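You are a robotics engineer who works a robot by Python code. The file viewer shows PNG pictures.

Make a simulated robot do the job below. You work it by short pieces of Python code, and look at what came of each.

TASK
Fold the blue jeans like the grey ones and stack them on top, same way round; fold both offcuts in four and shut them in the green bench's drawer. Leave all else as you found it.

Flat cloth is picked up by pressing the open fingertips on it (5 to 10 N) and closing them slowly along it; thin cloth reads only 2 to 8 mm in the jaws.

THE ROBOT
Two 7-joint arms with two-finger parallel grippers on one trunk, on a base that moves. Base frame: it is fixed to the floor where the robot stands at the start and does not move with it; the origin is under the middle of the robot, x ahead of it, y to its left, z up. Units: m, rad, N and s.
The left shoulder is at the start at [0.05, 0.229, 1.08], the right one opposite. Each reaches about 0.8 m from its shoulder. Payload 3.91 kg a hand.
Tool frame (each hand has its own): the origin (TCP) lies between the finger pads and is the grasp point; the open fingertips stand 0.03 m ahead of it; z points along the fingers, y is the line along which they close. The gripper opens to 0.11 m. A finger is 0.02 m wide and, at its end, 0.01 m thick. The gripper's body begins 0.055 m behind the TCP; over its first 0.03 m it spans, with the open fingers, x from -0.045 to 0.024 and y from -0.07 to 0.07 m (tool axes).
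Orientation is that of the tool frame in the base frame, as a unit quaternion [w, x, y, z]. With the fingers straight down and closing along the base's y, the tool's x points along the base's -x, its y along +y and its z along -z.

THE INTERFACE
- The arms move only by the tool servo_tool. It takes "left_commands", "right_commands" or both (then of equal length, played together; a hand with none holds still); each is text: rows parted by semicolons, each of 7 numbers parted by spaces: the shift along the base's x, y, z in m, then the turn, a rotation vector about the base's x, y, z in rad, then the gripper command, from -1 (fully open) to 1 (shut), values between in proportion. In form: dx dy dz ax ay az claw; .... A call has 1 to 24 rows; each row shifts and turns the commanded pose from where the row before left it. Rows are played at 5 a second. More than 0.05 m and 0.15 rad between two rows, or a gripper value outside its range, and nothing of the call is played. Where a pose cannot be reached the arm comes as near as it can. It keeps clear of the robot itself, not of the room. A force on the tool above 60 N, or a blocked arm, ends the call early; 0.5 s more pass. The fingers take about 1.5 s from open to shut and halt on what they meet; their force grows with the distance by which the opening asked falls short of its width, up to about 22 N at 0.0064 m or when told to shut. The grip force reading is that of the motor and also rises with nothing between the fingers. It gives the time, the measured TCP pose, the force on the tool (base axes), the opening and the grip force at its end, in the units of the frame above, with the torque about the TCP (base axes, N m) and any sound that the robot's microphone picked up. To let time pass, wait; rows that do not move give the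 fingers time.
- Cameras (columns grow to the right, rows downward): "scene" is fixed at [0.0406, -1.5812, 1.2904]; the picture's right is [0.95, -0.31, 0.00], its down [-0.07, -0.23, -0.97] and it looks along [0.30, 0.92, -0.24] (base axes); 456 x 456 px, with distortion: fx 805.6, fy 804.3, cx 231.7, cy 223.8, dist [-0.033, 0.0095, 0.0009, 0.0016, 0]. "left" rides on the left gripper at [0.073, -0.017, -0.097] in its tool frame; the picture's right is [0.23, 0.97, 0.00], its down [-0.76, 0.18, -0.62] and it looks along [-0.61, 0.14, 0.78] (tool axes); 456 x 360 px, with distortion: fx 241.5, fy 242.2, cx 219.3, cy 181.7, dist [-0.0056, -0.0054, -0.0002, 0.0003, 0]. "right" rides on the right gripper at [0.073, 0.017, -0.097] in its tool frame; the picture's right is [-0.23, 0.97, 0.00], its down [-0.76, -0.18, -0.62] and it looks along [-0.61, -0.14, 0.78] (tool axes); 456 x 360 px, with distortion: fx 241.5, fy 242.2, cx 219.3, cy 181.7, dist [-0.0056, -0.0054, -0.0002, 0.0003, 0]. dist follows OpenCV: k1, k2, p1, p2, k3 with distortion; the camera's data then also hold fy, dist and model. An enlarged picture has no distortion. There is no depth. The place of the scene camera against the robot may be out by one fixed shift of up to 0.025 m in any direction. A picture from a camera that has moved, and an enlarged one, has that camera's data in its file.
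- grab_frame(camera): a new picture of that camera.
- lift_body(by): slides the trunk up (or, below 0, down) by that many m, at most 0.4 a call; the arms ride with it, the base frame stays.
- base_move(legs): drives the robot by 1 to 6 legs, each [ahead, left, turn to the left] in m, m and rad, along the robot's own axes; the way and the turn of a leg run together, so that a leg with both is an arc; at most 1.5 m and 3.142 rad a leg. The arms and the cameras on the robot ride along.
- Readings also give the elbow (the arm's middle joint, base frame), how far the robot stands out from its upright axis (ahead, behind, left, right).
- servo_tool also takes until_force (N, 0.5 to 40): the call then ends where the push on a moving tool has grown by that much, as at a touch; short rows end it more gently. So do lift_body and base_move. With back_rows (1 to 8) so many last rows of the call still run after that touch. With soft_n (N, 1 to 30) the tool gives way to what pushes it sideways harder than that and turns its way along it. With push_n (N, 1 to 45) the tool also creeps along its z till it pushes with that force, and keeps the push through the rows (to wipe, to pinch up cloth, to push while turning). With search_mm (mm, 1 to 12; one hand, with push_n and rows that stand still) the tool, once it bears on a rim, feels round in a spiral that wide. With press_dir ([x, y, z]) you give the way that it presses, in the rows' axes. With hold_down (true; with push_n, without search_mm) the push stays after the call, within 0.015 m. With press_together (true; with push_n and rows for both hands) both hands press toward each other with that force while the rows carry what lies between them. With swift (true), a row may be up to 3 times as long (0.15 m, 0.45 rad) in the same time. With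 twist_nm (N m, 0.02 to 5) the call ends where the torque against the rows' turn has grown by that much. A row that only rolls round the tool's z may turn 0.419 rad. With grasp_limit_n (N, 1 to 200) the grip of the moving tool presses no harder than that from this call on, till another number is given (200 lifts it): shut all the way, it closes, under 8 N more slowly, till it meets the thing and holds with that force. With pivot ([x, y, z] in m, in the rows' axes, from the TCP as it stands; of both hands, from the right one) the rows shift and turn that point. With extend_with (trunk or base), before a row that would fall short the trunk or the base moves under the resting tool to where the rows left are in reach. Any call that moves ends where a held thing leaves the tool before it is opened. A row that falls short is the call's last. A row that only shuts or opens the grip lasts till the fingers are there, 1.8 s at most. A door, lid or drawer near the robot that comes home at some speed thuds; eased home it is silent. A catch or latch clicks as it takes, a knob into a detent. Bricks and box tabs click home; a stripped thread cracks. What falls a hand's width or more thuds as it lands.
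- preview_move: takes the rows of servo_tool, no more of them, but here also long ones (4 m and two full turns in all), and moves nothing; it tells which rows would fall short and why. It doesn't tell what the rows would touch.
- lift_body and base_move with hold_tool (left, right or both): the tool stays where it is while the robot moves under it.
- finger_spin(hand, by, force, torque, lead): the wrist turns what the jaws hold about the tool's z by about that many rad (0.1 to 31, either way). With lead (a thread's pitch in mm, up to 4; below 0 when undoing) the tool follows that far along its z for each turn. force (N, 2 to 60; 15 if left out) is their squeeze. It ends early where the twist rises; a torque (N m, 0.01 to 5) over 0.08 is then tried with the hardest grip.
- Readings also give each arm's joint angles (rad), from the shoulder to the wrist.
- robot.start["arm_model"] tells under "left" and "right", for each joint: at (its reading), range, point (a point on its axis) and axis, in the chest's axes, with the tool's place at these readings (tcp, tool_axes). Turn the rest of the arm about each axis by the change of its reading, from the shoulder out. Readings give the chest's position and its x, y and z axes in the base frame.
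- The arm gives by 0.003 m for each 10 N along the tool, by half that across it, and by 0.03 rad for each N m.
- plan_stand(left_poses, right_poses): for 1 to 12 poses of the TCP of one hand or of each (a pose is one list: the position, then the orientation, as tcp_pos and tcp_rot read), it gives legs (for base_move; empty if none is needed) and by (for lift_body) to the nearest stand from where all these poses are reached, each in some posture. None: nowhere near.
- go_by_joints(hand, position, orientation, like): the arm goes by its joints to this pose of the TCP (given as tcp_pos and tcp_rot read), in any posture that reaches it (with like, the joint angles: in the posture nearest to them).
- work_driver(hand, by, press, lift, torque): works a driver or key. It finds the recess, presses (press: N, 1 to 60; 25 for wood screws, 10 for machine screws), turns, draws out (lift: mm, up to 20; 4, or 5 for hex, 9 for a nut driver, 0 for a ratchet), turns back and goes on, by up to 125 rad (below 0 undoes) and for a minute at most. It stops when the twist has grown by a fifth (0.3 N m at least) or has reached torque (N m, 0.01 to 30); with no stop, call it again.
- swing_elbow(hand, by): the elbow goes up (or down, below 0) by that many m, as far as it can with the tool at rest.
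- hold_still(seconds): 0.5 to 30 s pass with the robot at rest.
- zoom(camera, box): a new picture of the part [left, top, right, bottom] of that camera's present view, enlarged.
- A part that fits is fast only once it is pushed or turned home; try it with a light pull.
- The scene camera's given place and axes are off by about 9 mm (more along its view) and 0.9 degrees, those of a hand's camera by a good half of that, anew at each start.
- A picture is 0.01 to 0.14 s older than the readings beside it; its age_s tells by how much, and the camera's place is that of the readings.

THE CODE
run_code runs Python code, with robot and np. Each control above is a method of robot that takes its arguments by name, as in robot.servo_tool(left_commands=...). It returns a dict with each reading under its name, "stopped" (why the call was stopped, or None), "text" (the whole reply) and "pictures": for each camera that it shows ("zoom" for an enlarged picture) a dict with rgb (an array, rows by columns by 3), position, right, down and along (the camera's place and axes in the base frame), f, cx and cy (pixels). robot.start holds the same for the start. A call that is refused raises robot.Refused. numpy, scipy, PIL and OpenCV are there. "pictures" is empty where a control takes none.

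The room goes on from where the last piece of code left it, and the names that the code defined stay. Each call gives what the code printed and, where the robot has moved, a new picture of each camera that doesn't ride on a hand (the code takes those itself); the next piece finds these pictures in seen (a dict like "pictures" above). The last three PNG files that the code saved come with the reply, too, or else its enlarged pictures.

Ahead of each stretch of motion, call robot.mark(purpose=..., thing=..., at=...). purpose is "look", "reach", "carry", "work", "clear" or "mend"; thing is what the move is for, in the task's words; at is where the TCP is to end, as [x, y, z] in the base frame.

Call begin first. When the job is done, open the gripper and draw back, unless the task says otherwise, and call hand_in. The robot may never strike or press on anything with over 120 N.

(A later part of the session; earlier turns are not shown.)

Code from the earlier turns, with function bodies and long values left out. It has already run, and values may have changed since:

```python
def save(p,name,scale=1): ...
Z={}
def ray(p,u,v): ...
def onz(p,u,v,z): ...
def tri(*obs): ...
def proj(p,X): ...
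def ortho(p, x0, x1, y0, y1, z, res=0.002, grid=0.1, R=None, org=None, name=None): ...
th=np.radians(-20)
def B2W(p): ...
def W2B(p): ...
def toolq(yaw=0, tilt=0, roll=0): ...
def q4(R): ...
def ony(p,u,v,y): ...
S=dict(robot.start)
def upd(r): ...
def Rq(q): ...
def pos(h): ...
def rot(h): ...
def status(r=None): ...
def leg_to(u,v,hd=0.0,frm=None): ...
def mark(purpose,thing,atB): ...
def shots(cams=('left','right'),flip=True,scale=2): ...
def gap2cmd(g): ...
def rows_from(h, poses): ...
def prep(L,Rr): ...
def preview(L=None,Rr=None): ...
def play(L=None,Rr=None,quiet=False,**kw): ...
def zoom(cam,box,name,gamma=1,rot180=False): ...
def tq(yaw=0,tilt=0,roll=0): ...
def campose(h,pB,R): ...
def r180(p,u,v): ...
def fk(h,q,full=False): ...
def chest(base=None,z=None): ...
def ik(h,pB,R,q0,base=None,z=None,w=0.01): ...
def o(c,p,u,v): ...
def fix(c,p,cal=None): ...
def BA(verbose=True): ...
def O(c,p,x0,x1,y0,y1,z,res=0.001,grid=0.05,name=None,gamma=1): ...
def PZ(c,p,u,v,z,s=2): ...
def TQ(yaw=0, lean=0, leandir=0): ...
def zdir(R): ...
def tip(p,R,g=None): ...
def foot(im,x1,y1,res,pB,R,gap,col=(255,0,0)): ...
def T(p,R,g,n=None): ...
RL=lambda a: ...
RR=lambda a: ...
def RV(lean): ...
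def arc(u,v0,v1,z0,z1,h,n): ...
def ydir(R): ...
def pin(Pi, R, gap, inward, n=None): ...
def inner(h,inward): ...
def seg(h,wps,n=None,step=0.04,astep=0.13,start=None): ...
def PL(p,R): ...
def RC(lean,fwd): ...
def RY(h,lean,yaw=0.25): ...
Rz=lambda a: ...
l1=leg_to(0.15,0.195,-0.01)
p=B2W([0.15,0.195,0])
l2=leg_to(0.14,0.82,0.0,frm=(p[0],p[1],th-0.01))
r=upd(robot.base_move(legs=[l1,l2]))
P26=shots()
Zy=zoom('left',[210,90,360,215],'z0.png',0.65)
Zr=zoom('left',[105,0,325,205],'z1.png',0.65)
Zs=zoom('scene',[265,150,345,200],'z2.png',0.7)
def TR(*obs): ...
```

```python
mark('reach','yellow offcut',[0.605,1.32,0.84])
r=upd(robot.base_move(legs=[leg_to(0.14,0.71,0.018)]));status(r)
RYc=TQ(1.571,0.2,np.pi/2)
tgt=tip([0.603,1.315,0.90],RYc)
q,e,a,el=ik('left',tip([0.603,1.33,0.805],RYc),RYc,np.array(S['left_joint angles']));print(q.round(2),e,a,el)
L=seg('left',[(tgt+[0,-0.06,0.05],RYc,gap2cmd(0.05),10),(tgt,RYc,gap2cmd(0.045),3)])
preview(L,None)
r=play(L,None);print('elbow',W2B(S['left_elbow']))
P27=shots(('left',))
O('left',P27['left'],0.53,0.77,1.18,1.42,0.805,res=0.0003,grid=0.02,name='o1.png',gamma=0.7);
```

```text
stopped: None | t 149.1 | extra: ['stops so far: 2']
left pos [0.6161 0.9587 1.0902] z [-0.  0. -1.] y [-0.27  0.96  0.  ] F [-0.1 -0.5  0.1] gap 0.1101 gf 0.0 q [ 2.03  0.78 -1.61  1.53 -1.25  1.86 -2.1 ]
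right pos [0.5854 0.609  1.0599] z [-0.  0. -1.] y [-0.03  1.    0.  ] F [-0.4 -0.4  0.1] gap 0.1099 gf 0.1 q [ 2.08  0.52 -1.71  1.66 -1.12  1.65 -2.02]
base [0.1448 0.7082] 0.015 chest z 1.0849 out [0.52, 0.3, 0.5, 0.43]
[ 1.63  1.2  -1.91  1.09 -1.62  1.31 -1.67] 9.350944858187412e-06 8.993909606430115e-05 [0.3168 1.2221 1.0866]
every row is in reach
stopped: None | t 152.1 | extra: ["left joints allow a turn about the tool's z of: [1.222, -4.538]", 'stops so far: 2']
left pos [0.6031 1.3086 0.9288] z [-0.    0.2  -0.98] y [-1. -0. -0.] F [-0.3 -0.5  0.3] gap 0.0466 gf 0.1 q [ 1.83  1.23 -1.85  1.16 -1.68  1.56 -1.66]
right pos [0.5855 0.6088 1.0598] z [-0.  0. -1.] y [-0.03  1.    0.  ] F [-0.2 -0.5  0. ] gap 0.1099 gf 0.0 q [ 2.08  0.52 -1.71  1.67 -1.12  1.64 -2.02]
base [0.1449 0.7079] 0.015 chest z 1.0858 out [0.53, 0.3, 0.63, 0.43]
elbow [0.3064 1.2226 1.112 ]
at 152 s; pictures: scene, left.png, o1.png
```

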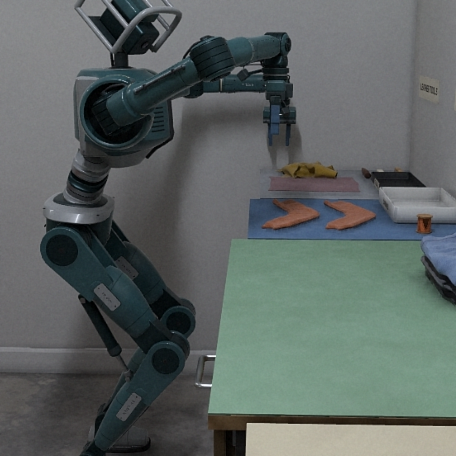

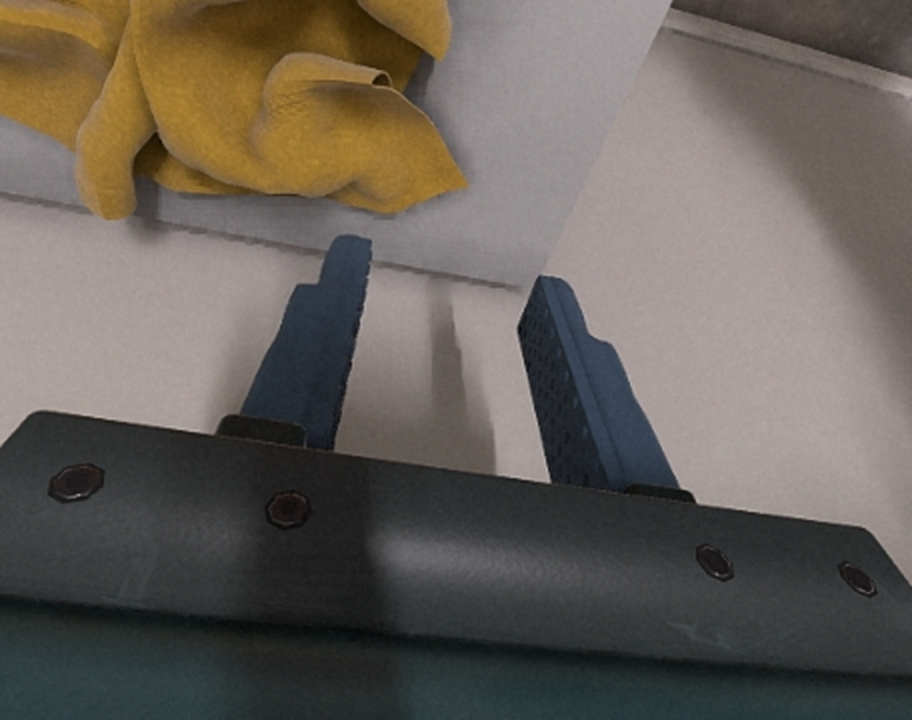

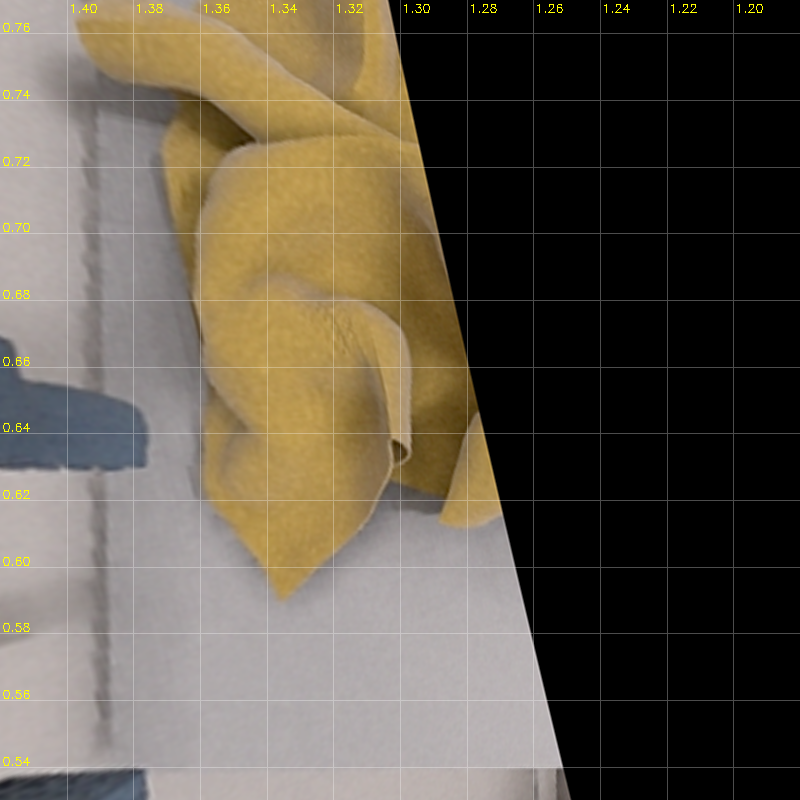

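```python
RYc=TQ(1.571,0.12,np.pi/2)
Pi=np.array([0.615,1.333,0.813])
play(seg('left',[pin(Pi+[0,0,0.03],RYc,0.034,[1,0,0],2),pin(Pi,RYc,0.034,[1,0,0],2)]),None,quiet=True)
r=play(seg('left',[(None,None,None,4)]),None,push_n=6)
Pi=inner('left',[1,0,0]);print(Pi,W2B(S['left_ft_torque']))
P28=shots(('left',));save(P28['left'],'a.png',2)
mark('carry','yellow offcut',[0.68,1.25,1.22])
r=play(seg('left',[pin(Pi,RYc,0.012,[1,0,0],5),(None,None,1,1),(None,None,1,1)]),None,push_n=6)
r=play(seg('left',[(pos('left')+[0.01,-0.015,0.06],None,1,4)]),None)
P28=shots(('left',))
Zs=zoom('scene',[250,130,350,200],'z2.png',0.7)
```

```text
stopped: None | t 154.8 | extra: ["left joints allow a turn about the tool's z of: [1.222, -4.712]", 'stops so far: 2']
left pos [0.5977 1.3307 0.8342] z [-0.    0.12 -0.99] y [-1.    0.01  0.  ] F [-0.2 -0.5  0.4] gap 0.0336 gf 0.1 q [ 1.6   1.2  -1.85  1.   -1.54  1.33 -1.79]
right pos [0.5856 0.6089 1.0599] z [-0.  0. -1.] y [-0.03  1.    0.  ] F [-0.5  0.   0.1] gap 0.1099 gf 0.1 q [ 2.08  0.52 -1.71  1.67 -1.12  1.64 -2.02]
base [0.1449 0.7079] 0.015 chest z 1.0858 out [0.52, 0.3, 0.65, 0.43]
[0.6145 1.3342 0.8044] [ 0.0743 -0.0581  0.    ]
stopped: None | t 156.8 | extra: ["left joints allow a turn about the tool's z of: [1.047, -4.712]", 'stops so far: 2']
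left pos [0.6093 1.3303 0.8339] z [ 0.01  0.12 -0.99] y [-1.   -0.   -0.01] F [-0.4 -1.   7. ] gap 0.0 gf 17.4 q [ 1.58  1.15 -1.84  0.92 -1.52  1.32 -1.81]
right pos [0.5849 0.6082 1.0598] z [-0.  0. -1.] y [-0.03  1.    0.  ] F [-0.5 -0.1 -0.2] gap 0.1099 gf 0.0 q [ 2.08  0.52 -1.71  1.67 -1.12  1.64 -2.02]
base [0.1448 0.7078] 0.015 chest z 1.0857 out [0.53, 0.3, 0.65, 0.43]
stopped: None | t 158.1 | extra: ["left joints allow a turn about the tool's z of: [1.222, -4.712]", 'stops so far: 2']
left pos [0.6188 1.3166 0.891 ] z [ 0.01  0.12 -0.99] y [-1.   -0.   -0.01] F [-0.3 -0.6 -0.2] gap 0.0 gf 17.3 q [ 1.7   1.15 -1.81  0.97 -1.57  1.47 -1.77]
right pos [0.5857 0.6092 1.0598] z [-0.  0. -1.] y [-0.03  1.    0.  ] F [-0.8  0.   0.1] gap 0.1099 gf 0.1 q [ 2.08  0.52 -1.71  1.67 -1.12  1.64 -2.02]
base [0.1449 0.7079] 0.015 chest z 1.0857 out [0.54, 0.3, 0.64, 0.43]
at 158 s; pictures: scene, a.png, left.png, z2.png
```

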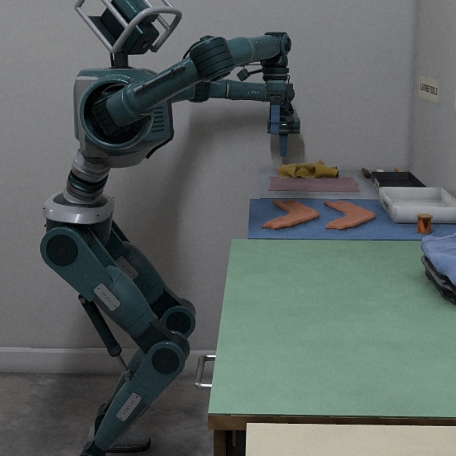

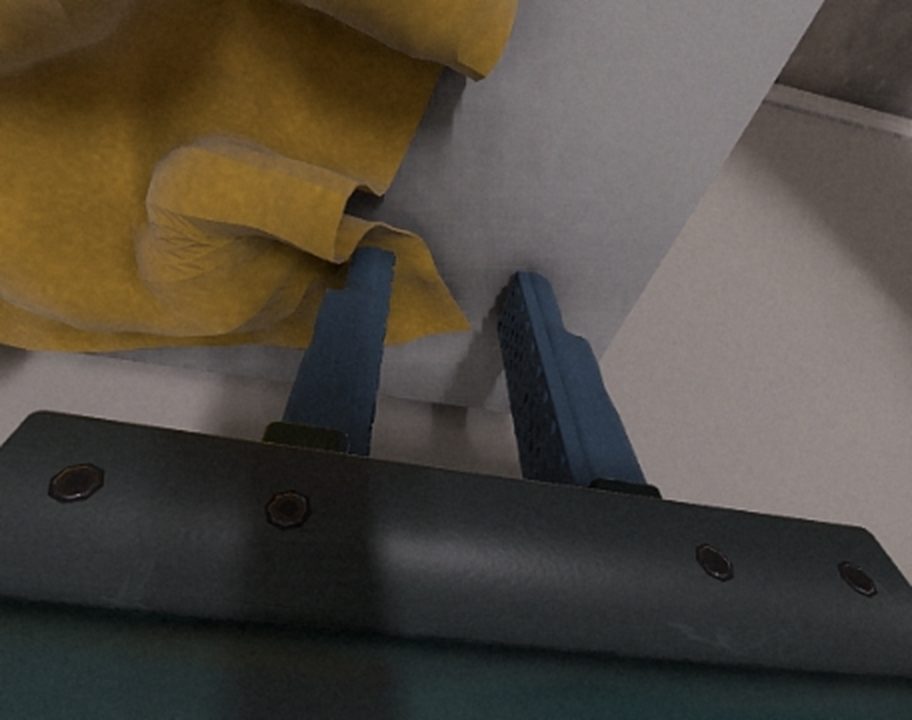

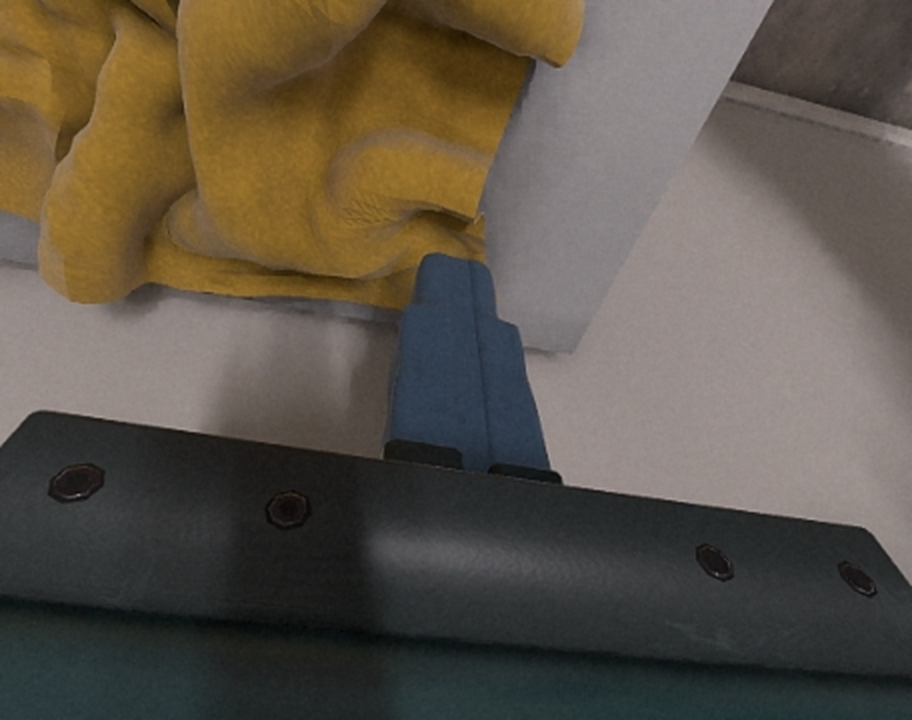

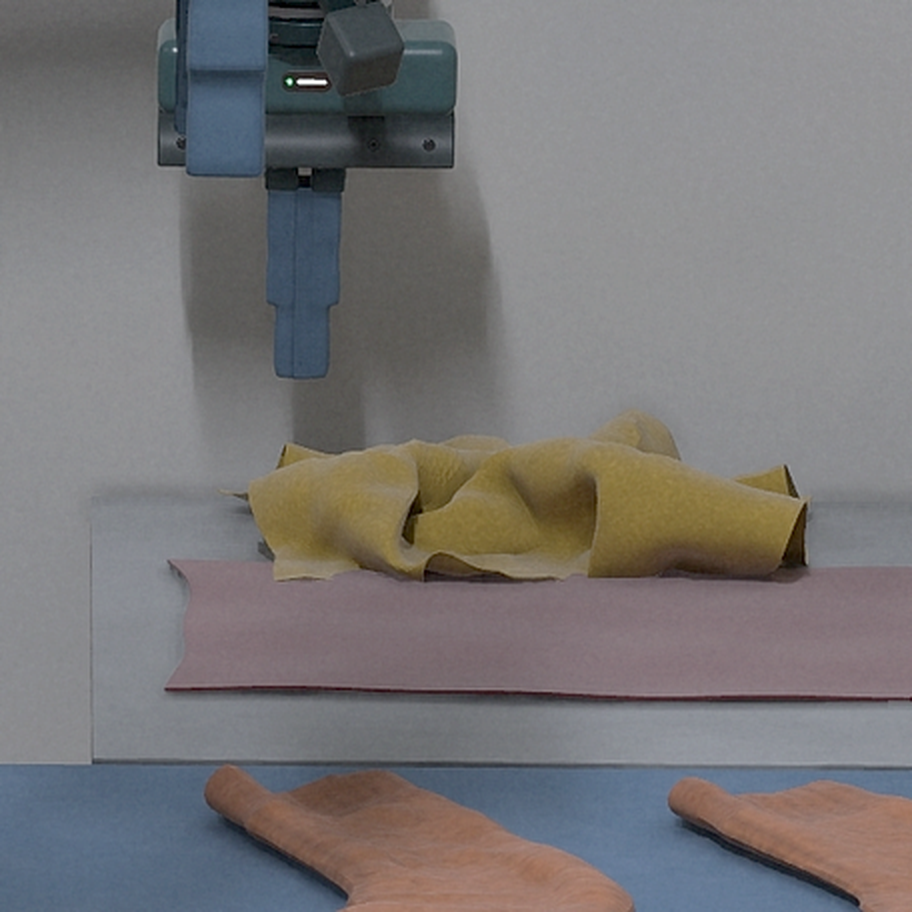

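```python
mark('mend','yellow offcut',[0.615,1.33,0.835])
RYc=TQ(1.571,0.03,np.pi/2)
r=play(seg('left',[T([0.612,1.322,0.858],RYc,gap2cmd(0.05),4)]),None)
P28=shots(('left',))
O('left',P28['left'],0.53,0.77,1.18,1.42,0.807,res=0.0003,grid=0.02,name='o1.png',gamma=0.7);
```

```text
stopped: None | t 159.3 | extra: ["left joints allow a turn about the tool's z of: [1.047, -4.712]", 'stops so far: 2']
left pos [0.6124 1.321  0.8877] z [-0.01  0.03 -1.  ] y [-1.   -0.    0.01] F [-0.1 -0.4  0.2] gap 0.0498 gf 0.0 q [ 1.67  1.14 -1.79  0.89 -1.49  1.5  -1.85]
right pos [0.5859 0.609  1.0596] z [-0.  0. -1.] y [-0.03  1.    0.  ] F [-0.8  0.   0.2] gap 0.1099 gf 0.0 q [ 2.08  0.52 -1.71  1.67 -1.12  1.64 -2.02]
base [0.1449 0.7079] 0.015 chest z 1.0857 out [0.54, 0.3, 0.65, 0.43]
at 159 s; pictures: scene, left.png, o1.png
```

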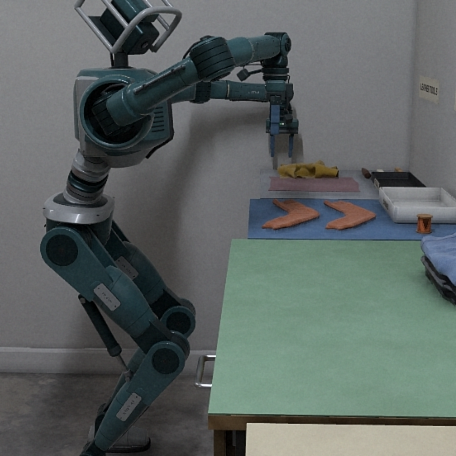

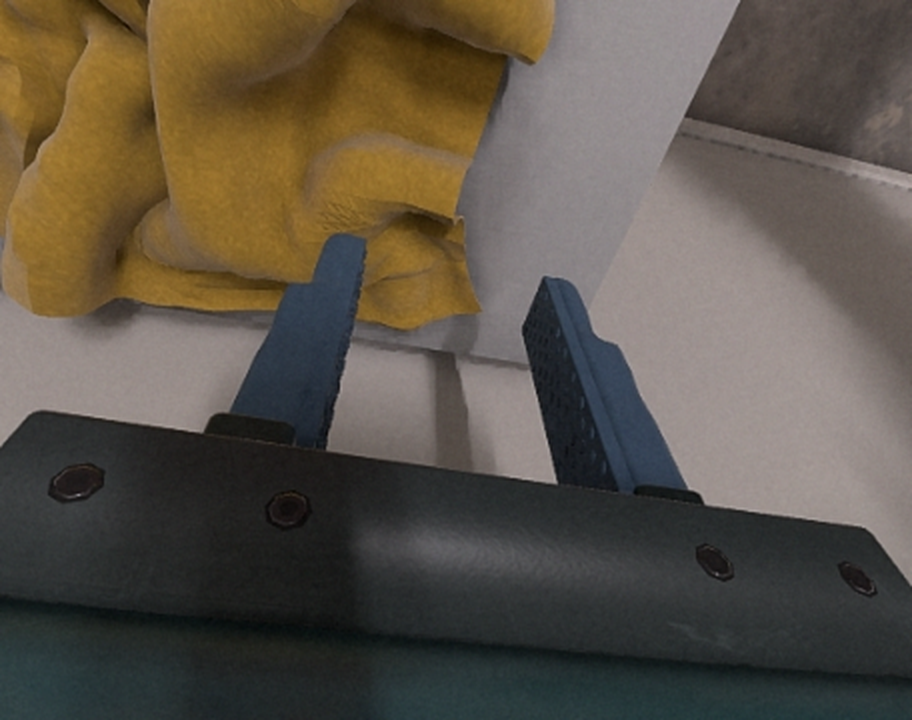

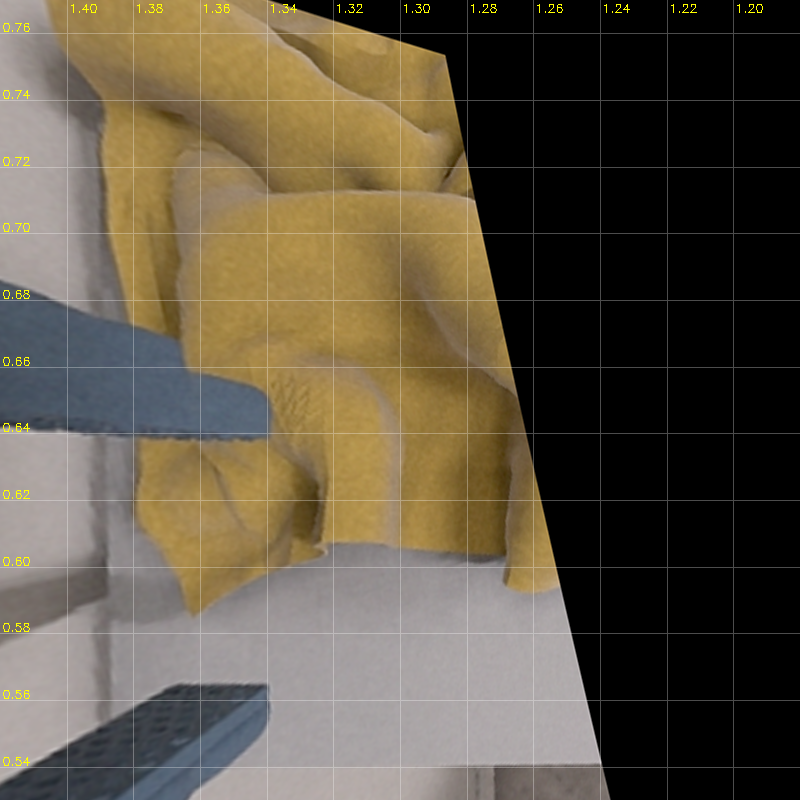

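```python
def press(hs,n=7,rows=3,tries=4):
    for i in range(tries):
        W={h:seg(h,[(None,None,None,rows)]) for h in hs}
        r=play(W.get('left'),W.get('right'),push_n=n,quiet=True)
        if all(S[h+'_contact_force'][2]>0.7*n for h in hs): break
    for h in hs: print(h,'pressed',pos(h),'F',W2B(S[h+'_contact_force']).round(1),'T',W2B(S[h+'_ft_torque']).round(3))
    return r
Pi=np.array([0.643,1.321,0.809])
play(seg('left',[pin(Pi+[0,0,0.025],RYc,0.05,[1,0,0],2),pin(Pi,RYc,0.05,[1,0,0],2)]),None,quiet=True)
press(['left'])
Pi=inner('left',[1,0,0]);print(Pi)
P28=shots(('left',));save(P28['left'],'a.png',2)
r=play(seg('left',[pin(Pi+[-0.004,0,0],RYc,0.014,[1,0,0],7),(None,None,1,1),(None,None,1,1)]),None,push_n=7)
P28=shots(('left',))
```

```text
left pressed [0.6174 1.3204 0.8335] F [-0.8 -0.6  5.5] T [ 0.062 -0.201  0.   ]
[0.6423 1.3214 0.8036]
stopped: None | t 168.1 | extra: ["left joints allow a turn about the tool's z of: [1.047, -4.887]", 'stops so far: 2']
left pos [0.6324 1.3199 0.8334] z [ 0.    0.02 -1.  ] y [-1. -0. -0.] F [-0.2 -0.8  7.2] gap 0.0029 gf 2.2 q [ 1.52  1.03 -1.77  0.71 -1.43  1.38 -1.92]
right pos [0.5854 0.6085 1.0599] z [-0.  0. -1.] y [-0.03  1.    0.  ] F [-0.5  0.   0.4] gap 0.1099 gf 0.1 q [ 2.08  0.52 -1.71  1.67 -1.12  1.64 -2.02]
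base [0.1449 0.7079] 0.015 chest z 1.0856 out [0.56, 0.3, 0.65, 0.43]
at 168 s; pictures: scene, a.png, left.png
```

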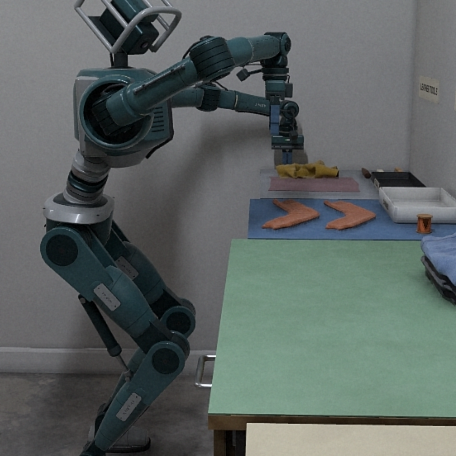

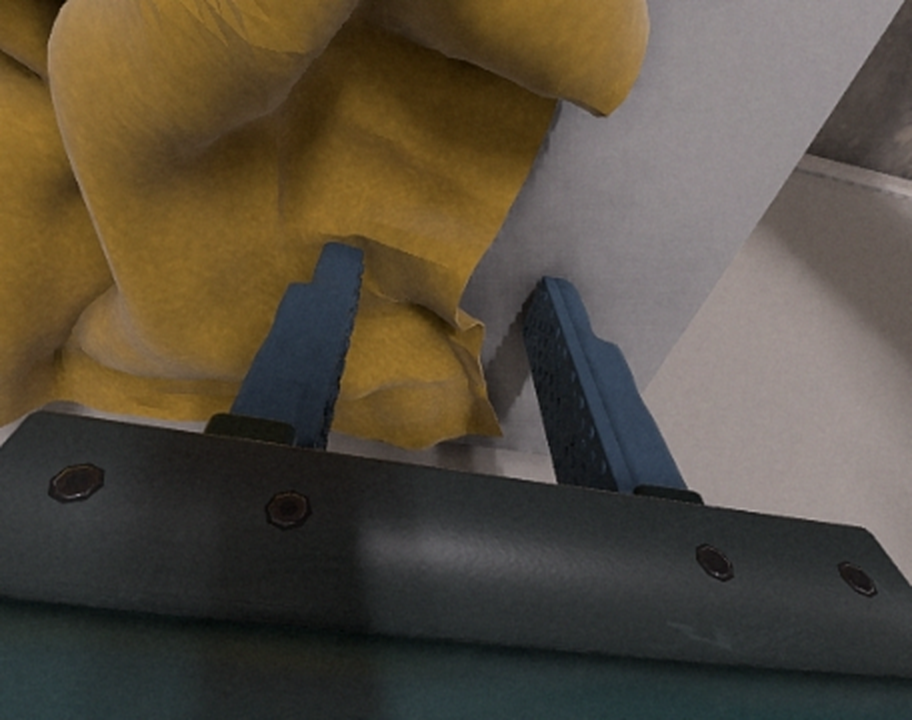

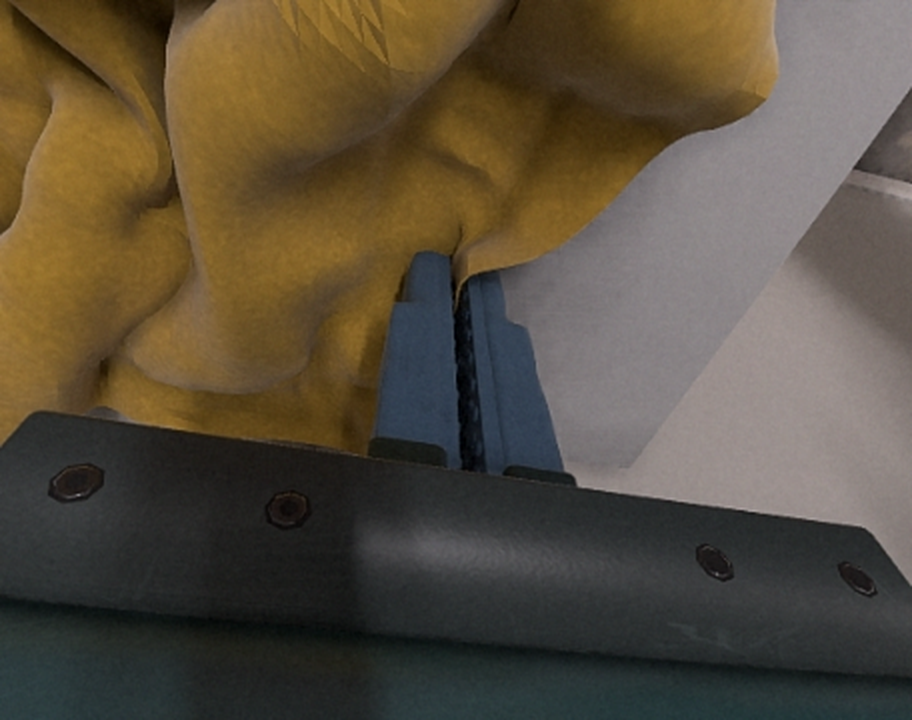

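```python
mark('carry','yellow offcut',[0.62,1.2,1.22])
L=seg('left',[(pos('left')+[0.003,-0.01,0.04],None,1,3),([0.645,1.27,1.0],TQ(1.4,0.05,np.pi/2),1,5)])
preview(L,None)
r=play(L,None)
P29=shots(('left',))
Zs=zoom('scene',[240,90,360,210],'z2.png',0.7)
```

```text
every row is in reach
stopped: None | t 170.9 | extra: ["left joints allow a turn about the tool's z of: [1.047, -4.887]", 'stops so far: 2']
left pos [0.6442 1.271  0.9947] z [-0.01  0.05 -1.  ] y [-0.99  0.17  0.02] F [-0.4 -0.6 -0.1] gap 0.0021 gf 21.9 q [ 1.86  1.03 -1.72  0.9  -1.57  1.74 -1.91]
right pos [0.5858 0.6091 1.0597] z [-0.  0. -1.] y [-0.03  1.    0.  ] F [-0.5  0.   0.2] gap 0.1099 gf 0.0 q [ 2.08  0.52 -1.71  1.67 -1.12  1.64 -2.02]
base [0.1449 0.7079] 0.015 chest z 1.0856 out [0.57, 0.3, 0.6, 0.43]
at 171 s; pictures: scene, left.png, z2.png
```

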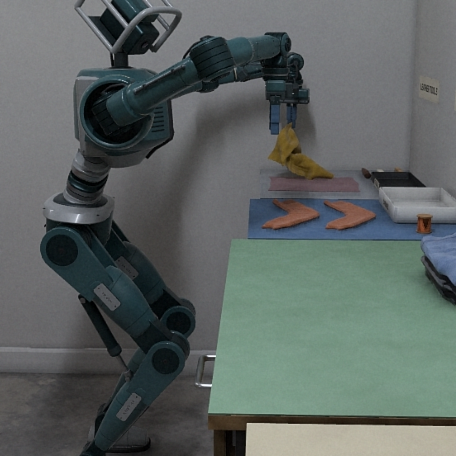

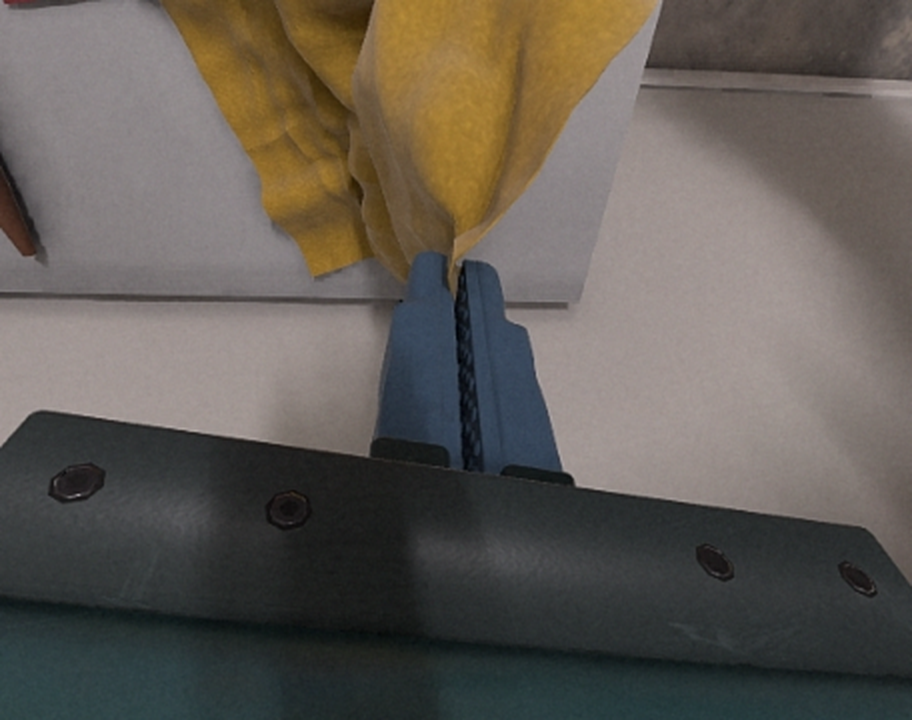

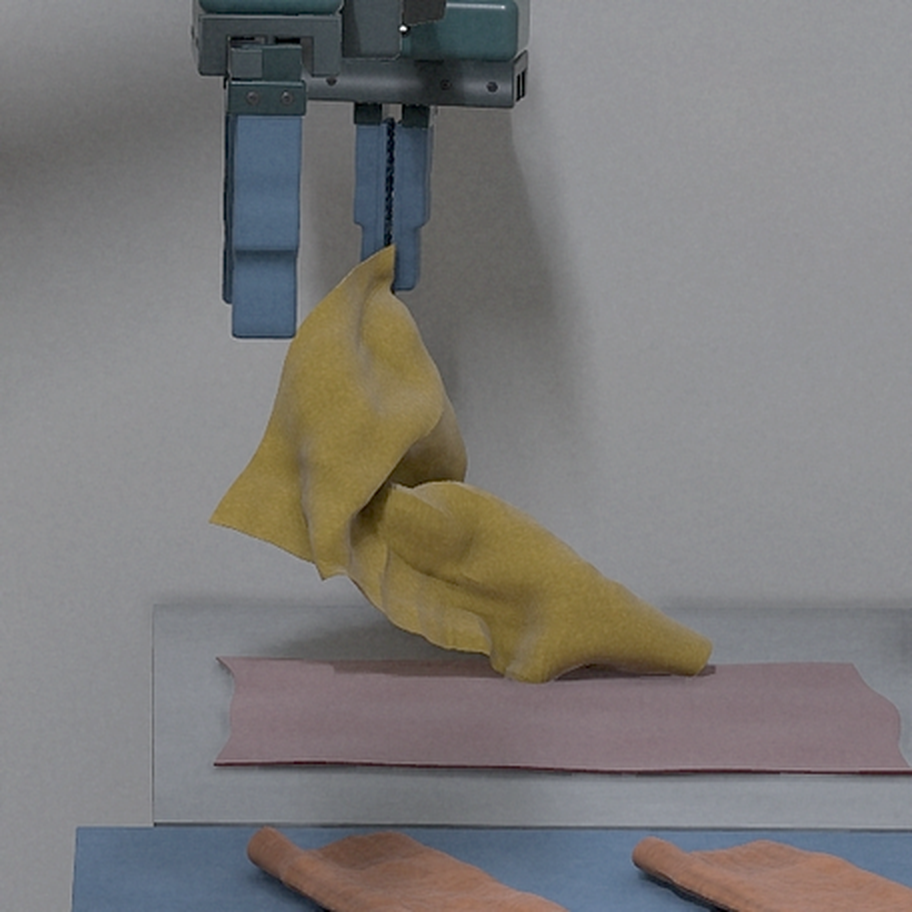

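```python
L=seg('left',[([0.66,1.22,1.10],TQ(1.0,0.15,0.6),1,4),([0.62,1.0,1.18],TQ(0.3,0.3,0.0),1,7)])
preview(L,None)
r=play(L,None)
Zs=zoom('scene',[215,45,365,215],'z2.png',0.7)
```

```text
every row is in reach
stopped: None | t 174.6 | extra: ["left joints allow a turn about the tool's z of: [0.698, -5.236]", 'stops so far: 2']
left pos [0.6211 0.9999 1.181 ] z [ 0.3  -0.   -0.96] y [-0.29  0.95 -0.09] F [-0.2 -0.4 -0.1] gap 0.0021 gf 21.8 q [ 2.17  0.87 -1.52  1.52 -1.38  1.86 -2.17]
right pos [0.5858 0.6091 1.0597] z [-0.  0. -1.] y [-0.03  1.    0.  ] F [-0.5 -0.3 -0.2] gap 0.1099 gf 0.0 q [ 2.08  0.52 -1.71  1.66 -1.12  1.65 -2.02]
base [0.1449 0.7079] 0.015 chest z 1.0851 out [0.51, 0.3, 0.52, 0.43]
at 175 s; pictures: scene, z2.png
```

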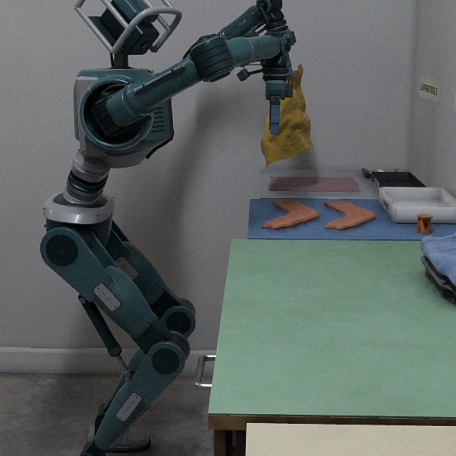

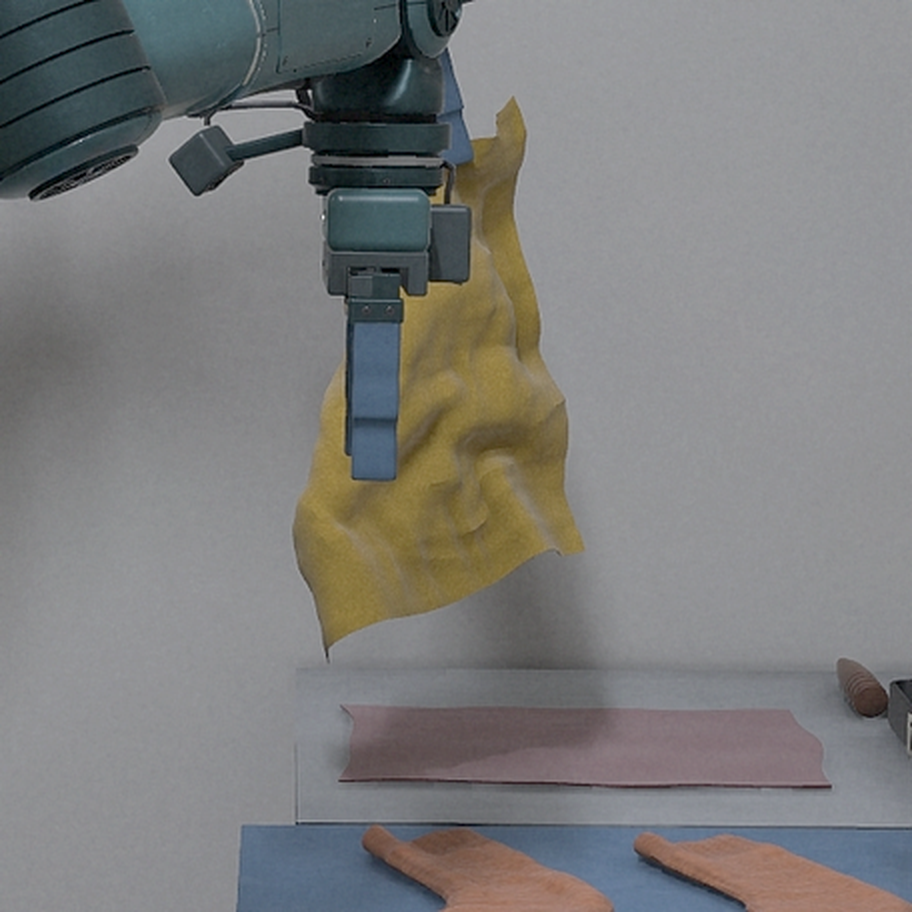

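```python
mark('carry','yellow offcut',[0.63,0.13,1.18])
r=upd(robot.base_move(legs=[leg_to(0.15,-0.15,0.0)]));status(r)
P30=shots()
Zs=zoom('scene',[215,20,415,280],'z2.png',0.7)
```

```text
stopped: None | t 182.3 | extra: ['stops so far: 2']
left pos [0.6334 0.1561 1.1813] z [ 0.3  -0.   -0.96] y [-0.28  0.96 -0.09] F [-0.3 -0.3 -0.1] gap 0.0021 gf 21.8 q [ 2.17  0.87 -1.52  1.52 -1.38  1.86 -2.17]
right pos [ 0.5953 -0.2347  1.0595] z [-0.  0. -1.] y [-0.02  1.    0.  ] F [-0.3 -0.   0.1] gap 0.1099 gf 0.0 q [ 2.08  0.52 -1.71  1.66 -1.12  1.65 -2.02]
base [ 0.1561 -0.1356] 0.006 chest z 1.0848 out [0.51, 0.3, 0.52, 0.43]
at 183 s; pictures: scene, left.png, right.png, z2.png
```

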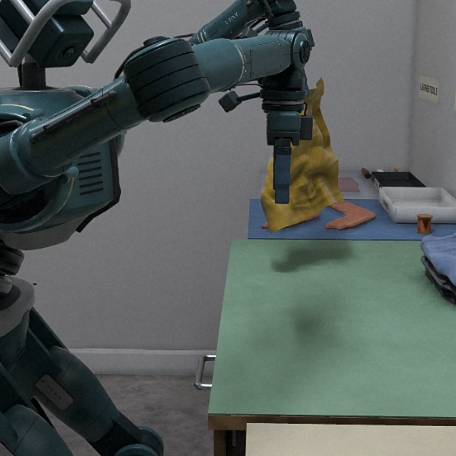

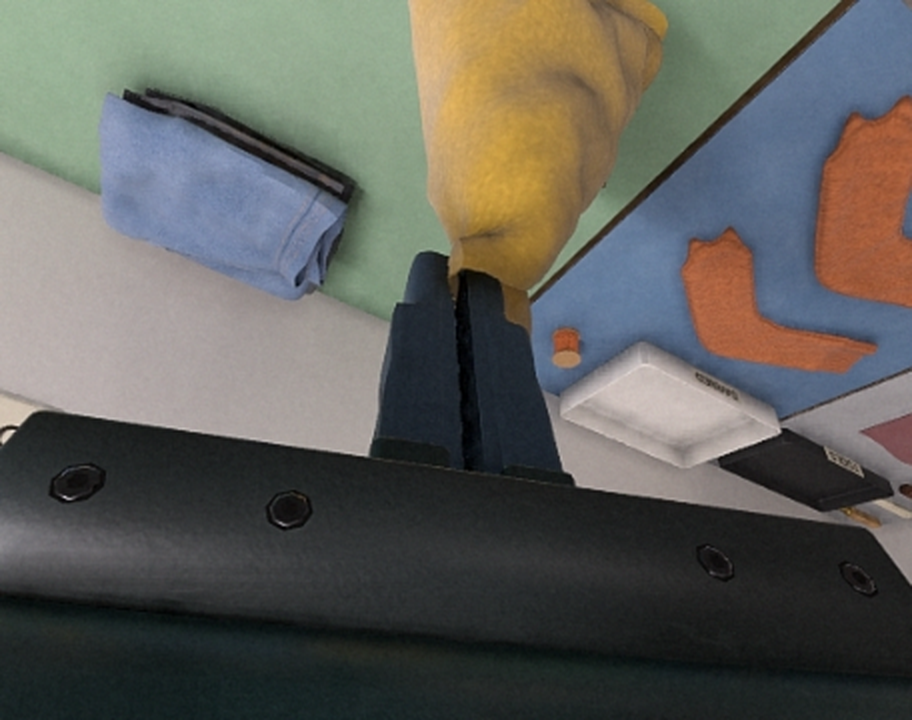

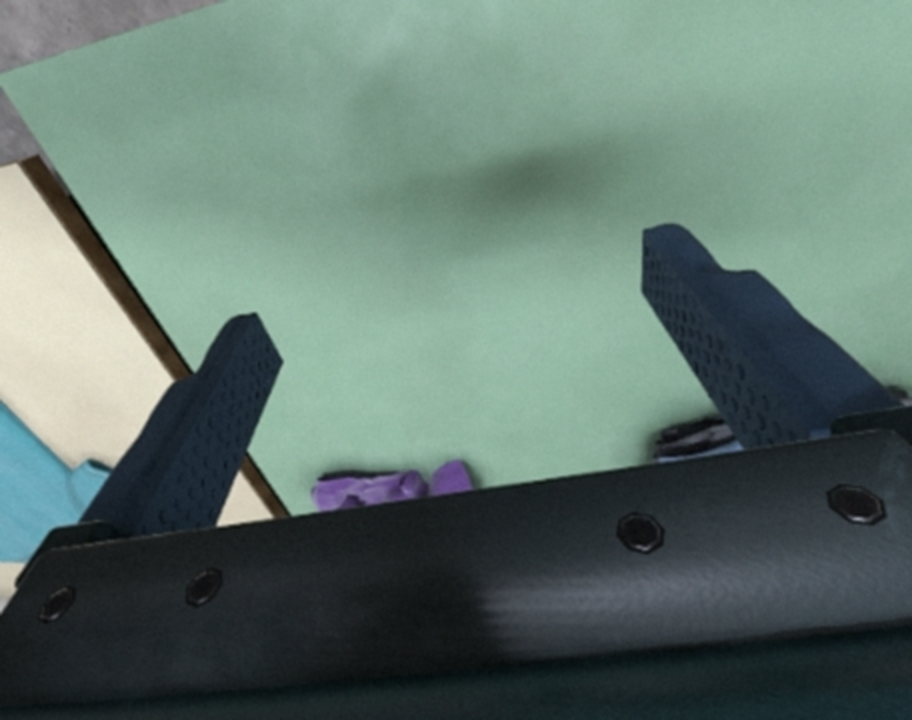

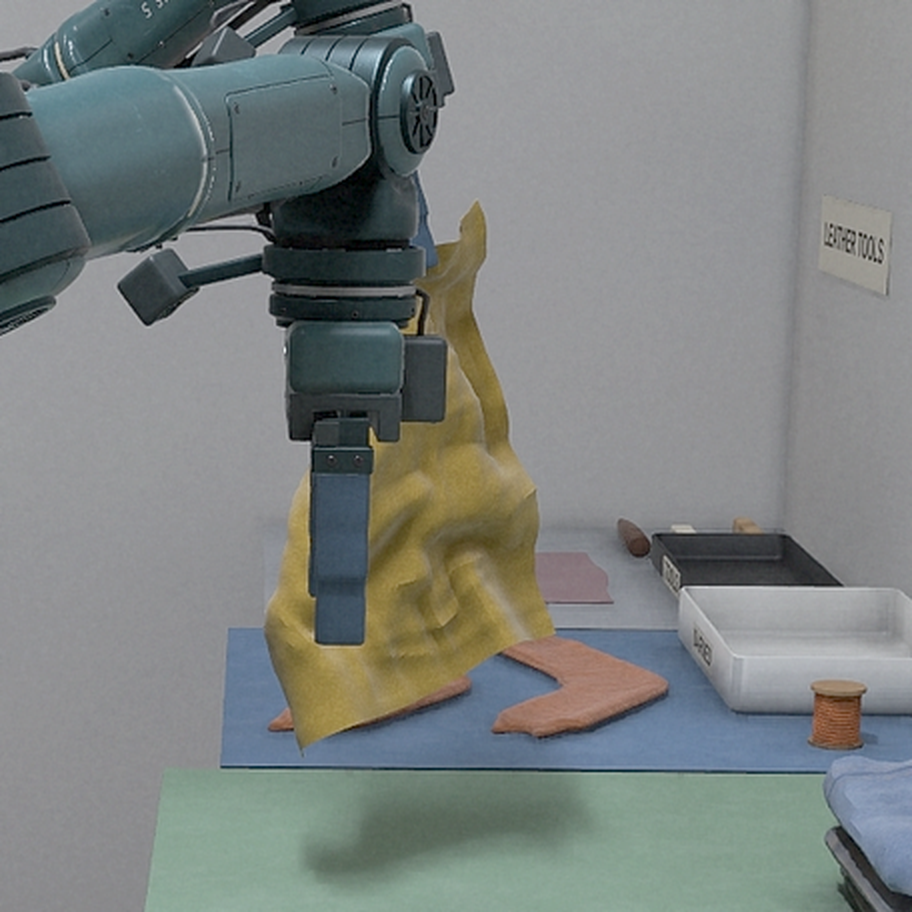

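```python
mark('carry','yellow offcut',[0.70,-0.11,0.85])
L=seg('left',[T([0.685,0.19,1.105],TQ(0.25,0.2,0.0),1,3),T([0.69,0.14,1.04],TQ(0.2,0.15,0.6),1,3),T([0.70,0.02,0.925],TQ(0.15,0.3,1.4),1,6),T([0.70,-0.07,0.85],TQ(0.15,0.45,1.5),1,4),T([0.70,-0.11,0.825],TQ(0.15,0.55,1.57),1,3)])
Rr=seg('right',[([0.56,-0.46,1.03],tq(0.0,0.0),-1,8)])
preview(L,Rr)
r=play(L,Rr)
P31=shots(('left',))
Zs=zoom('scene',[220,200,400,340],'z2.png',0.7)
```

```text
every row is in reach
stopped: None | t 187.6 | extra: ["left joints allow a turn about the tool's z of: [0.873, -5.061]", "right joints allow a turn about the tool's z of: [5.411, -0.524]", 'stops so far: 2']
left pos [ 0.7    -0.1254  0.8501] z [-0.    0.52 -0.85] y [-0.15  0.84  0.51] F [-0.5 -0.3 -0.3] gap 0.0018 gf 22.3 q [ 1.54 -0.31 -1.92  0.58 -1.65  1.78 -2.14]
right pos [ 0.5599 -0.4594  1.03  ] z [ 0.  0. -1.] y [-0.  1.  0.] F [-0.5 -0.3 -0.3] gap 0.1099 gf 0.0 q [ 2.12  1.18 -1.79  1.89 -1.28  1.78 -2.41]
base [ 0.1561 -0.1354] 0.006 chest z 1.0846 out [0.59, 0.3, 0.3, 0.57]
at 188 s; pictures: scene, left.png, z2.png
```

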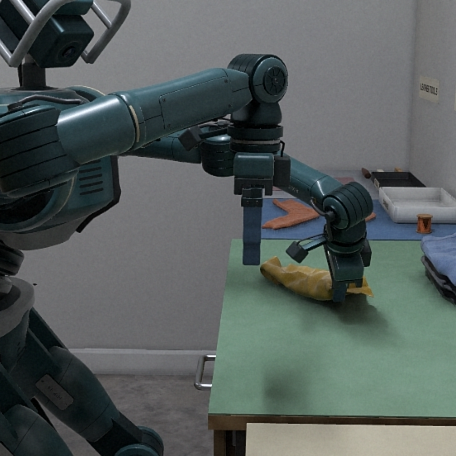

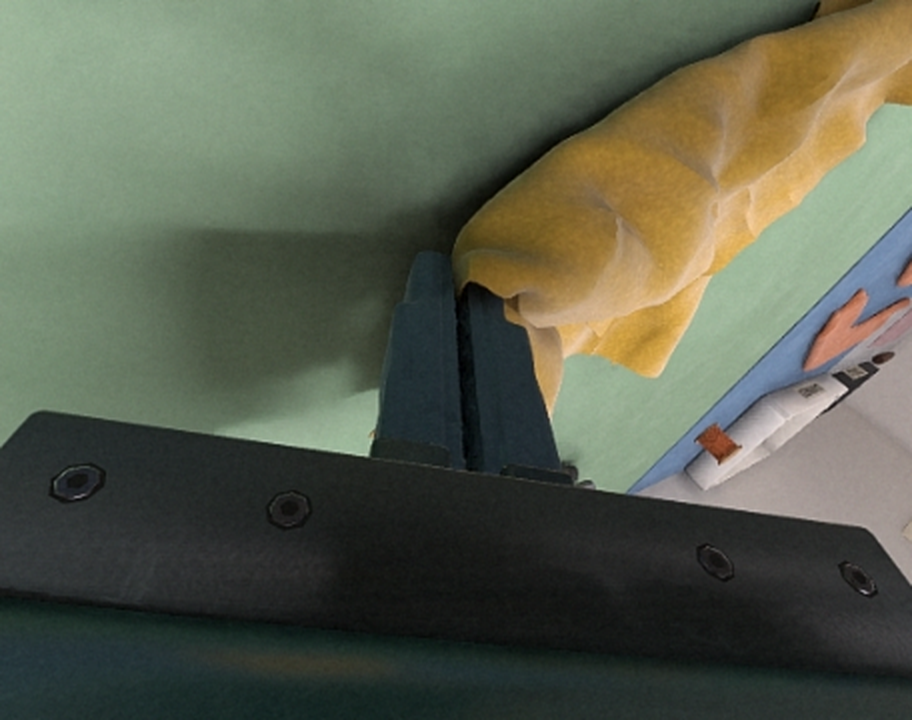

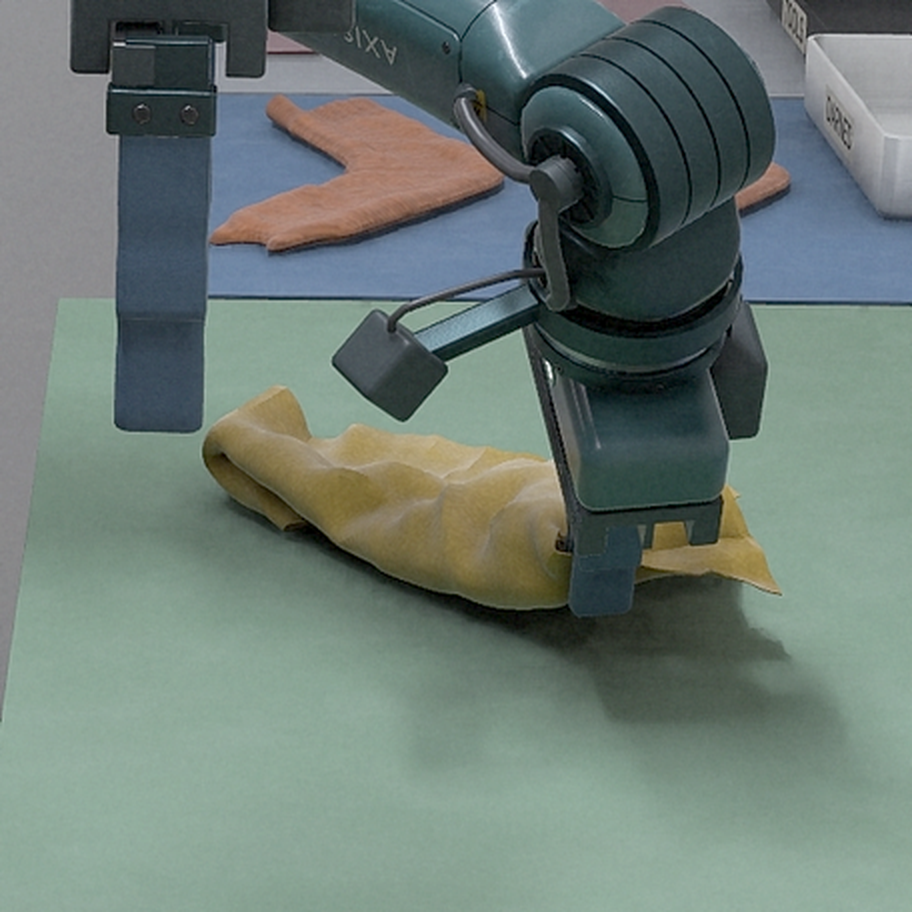

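```python
mark('clear','yellow offcut',[0.62,0.03,1.0])
pl=pos('left');y=ydir(rot('left'));upv=y*np.sign(y[2]);g=gap2cmd(0.03)
L=seg('left',[(pl+upv*0.012,None,g,3),(pl+upv*0.012+[0,-0.025,0.04],TQ(0.15,0.35,1.57),g,2),([0.66,-0.08,0.96],TQ(0.1,0.1,1.57),-1,3),([0.60,0.03,1.01],TQ(0),-1,4)])
preview(L,None)
r=play(L,None)
P32=shots(('left',))
Zs=zoom('scene',[235,215,395,325],'z2.png',0.7)
O('left',P32['left'],0.5,0.85,-0.2,0.25,0.815,res=0.0005,name='o1.png',gamma=0.8);
```

```text
every row is in reach
stopped: None | t 190.7 | extra: ["left joints allow a turn about the tool's z of: [0.873, -5.411]", 'stops so far: 2']
left pos [0.6008 0.0297 1.0104] z [-0.  0. -1.] y [0. 1. 0.] F [-0.4 -0.1  0.3] gap 0.1101 gf 0.2 q [ 1.81  0.7  -1.51  1.76 -1.35  1.75 -2.06]
right pos [ 0.56   -0.4598  1.0298] z [ 0.  0. -1.] y [-0.  1.  0.] F [-0.2  0.   0.2] gap 0.1099 gf 0.1 q [ 2.12  1.18 -1.79  1.89 -1.28  1.78 -2.41]
base [ 0.1561 -0.1355] 0.006 chest z 1.0846 out [0.49, 0.3, 0.47, 0.57]
at 191 s; pictures: scene, left.png, z2.png, o1.png
```

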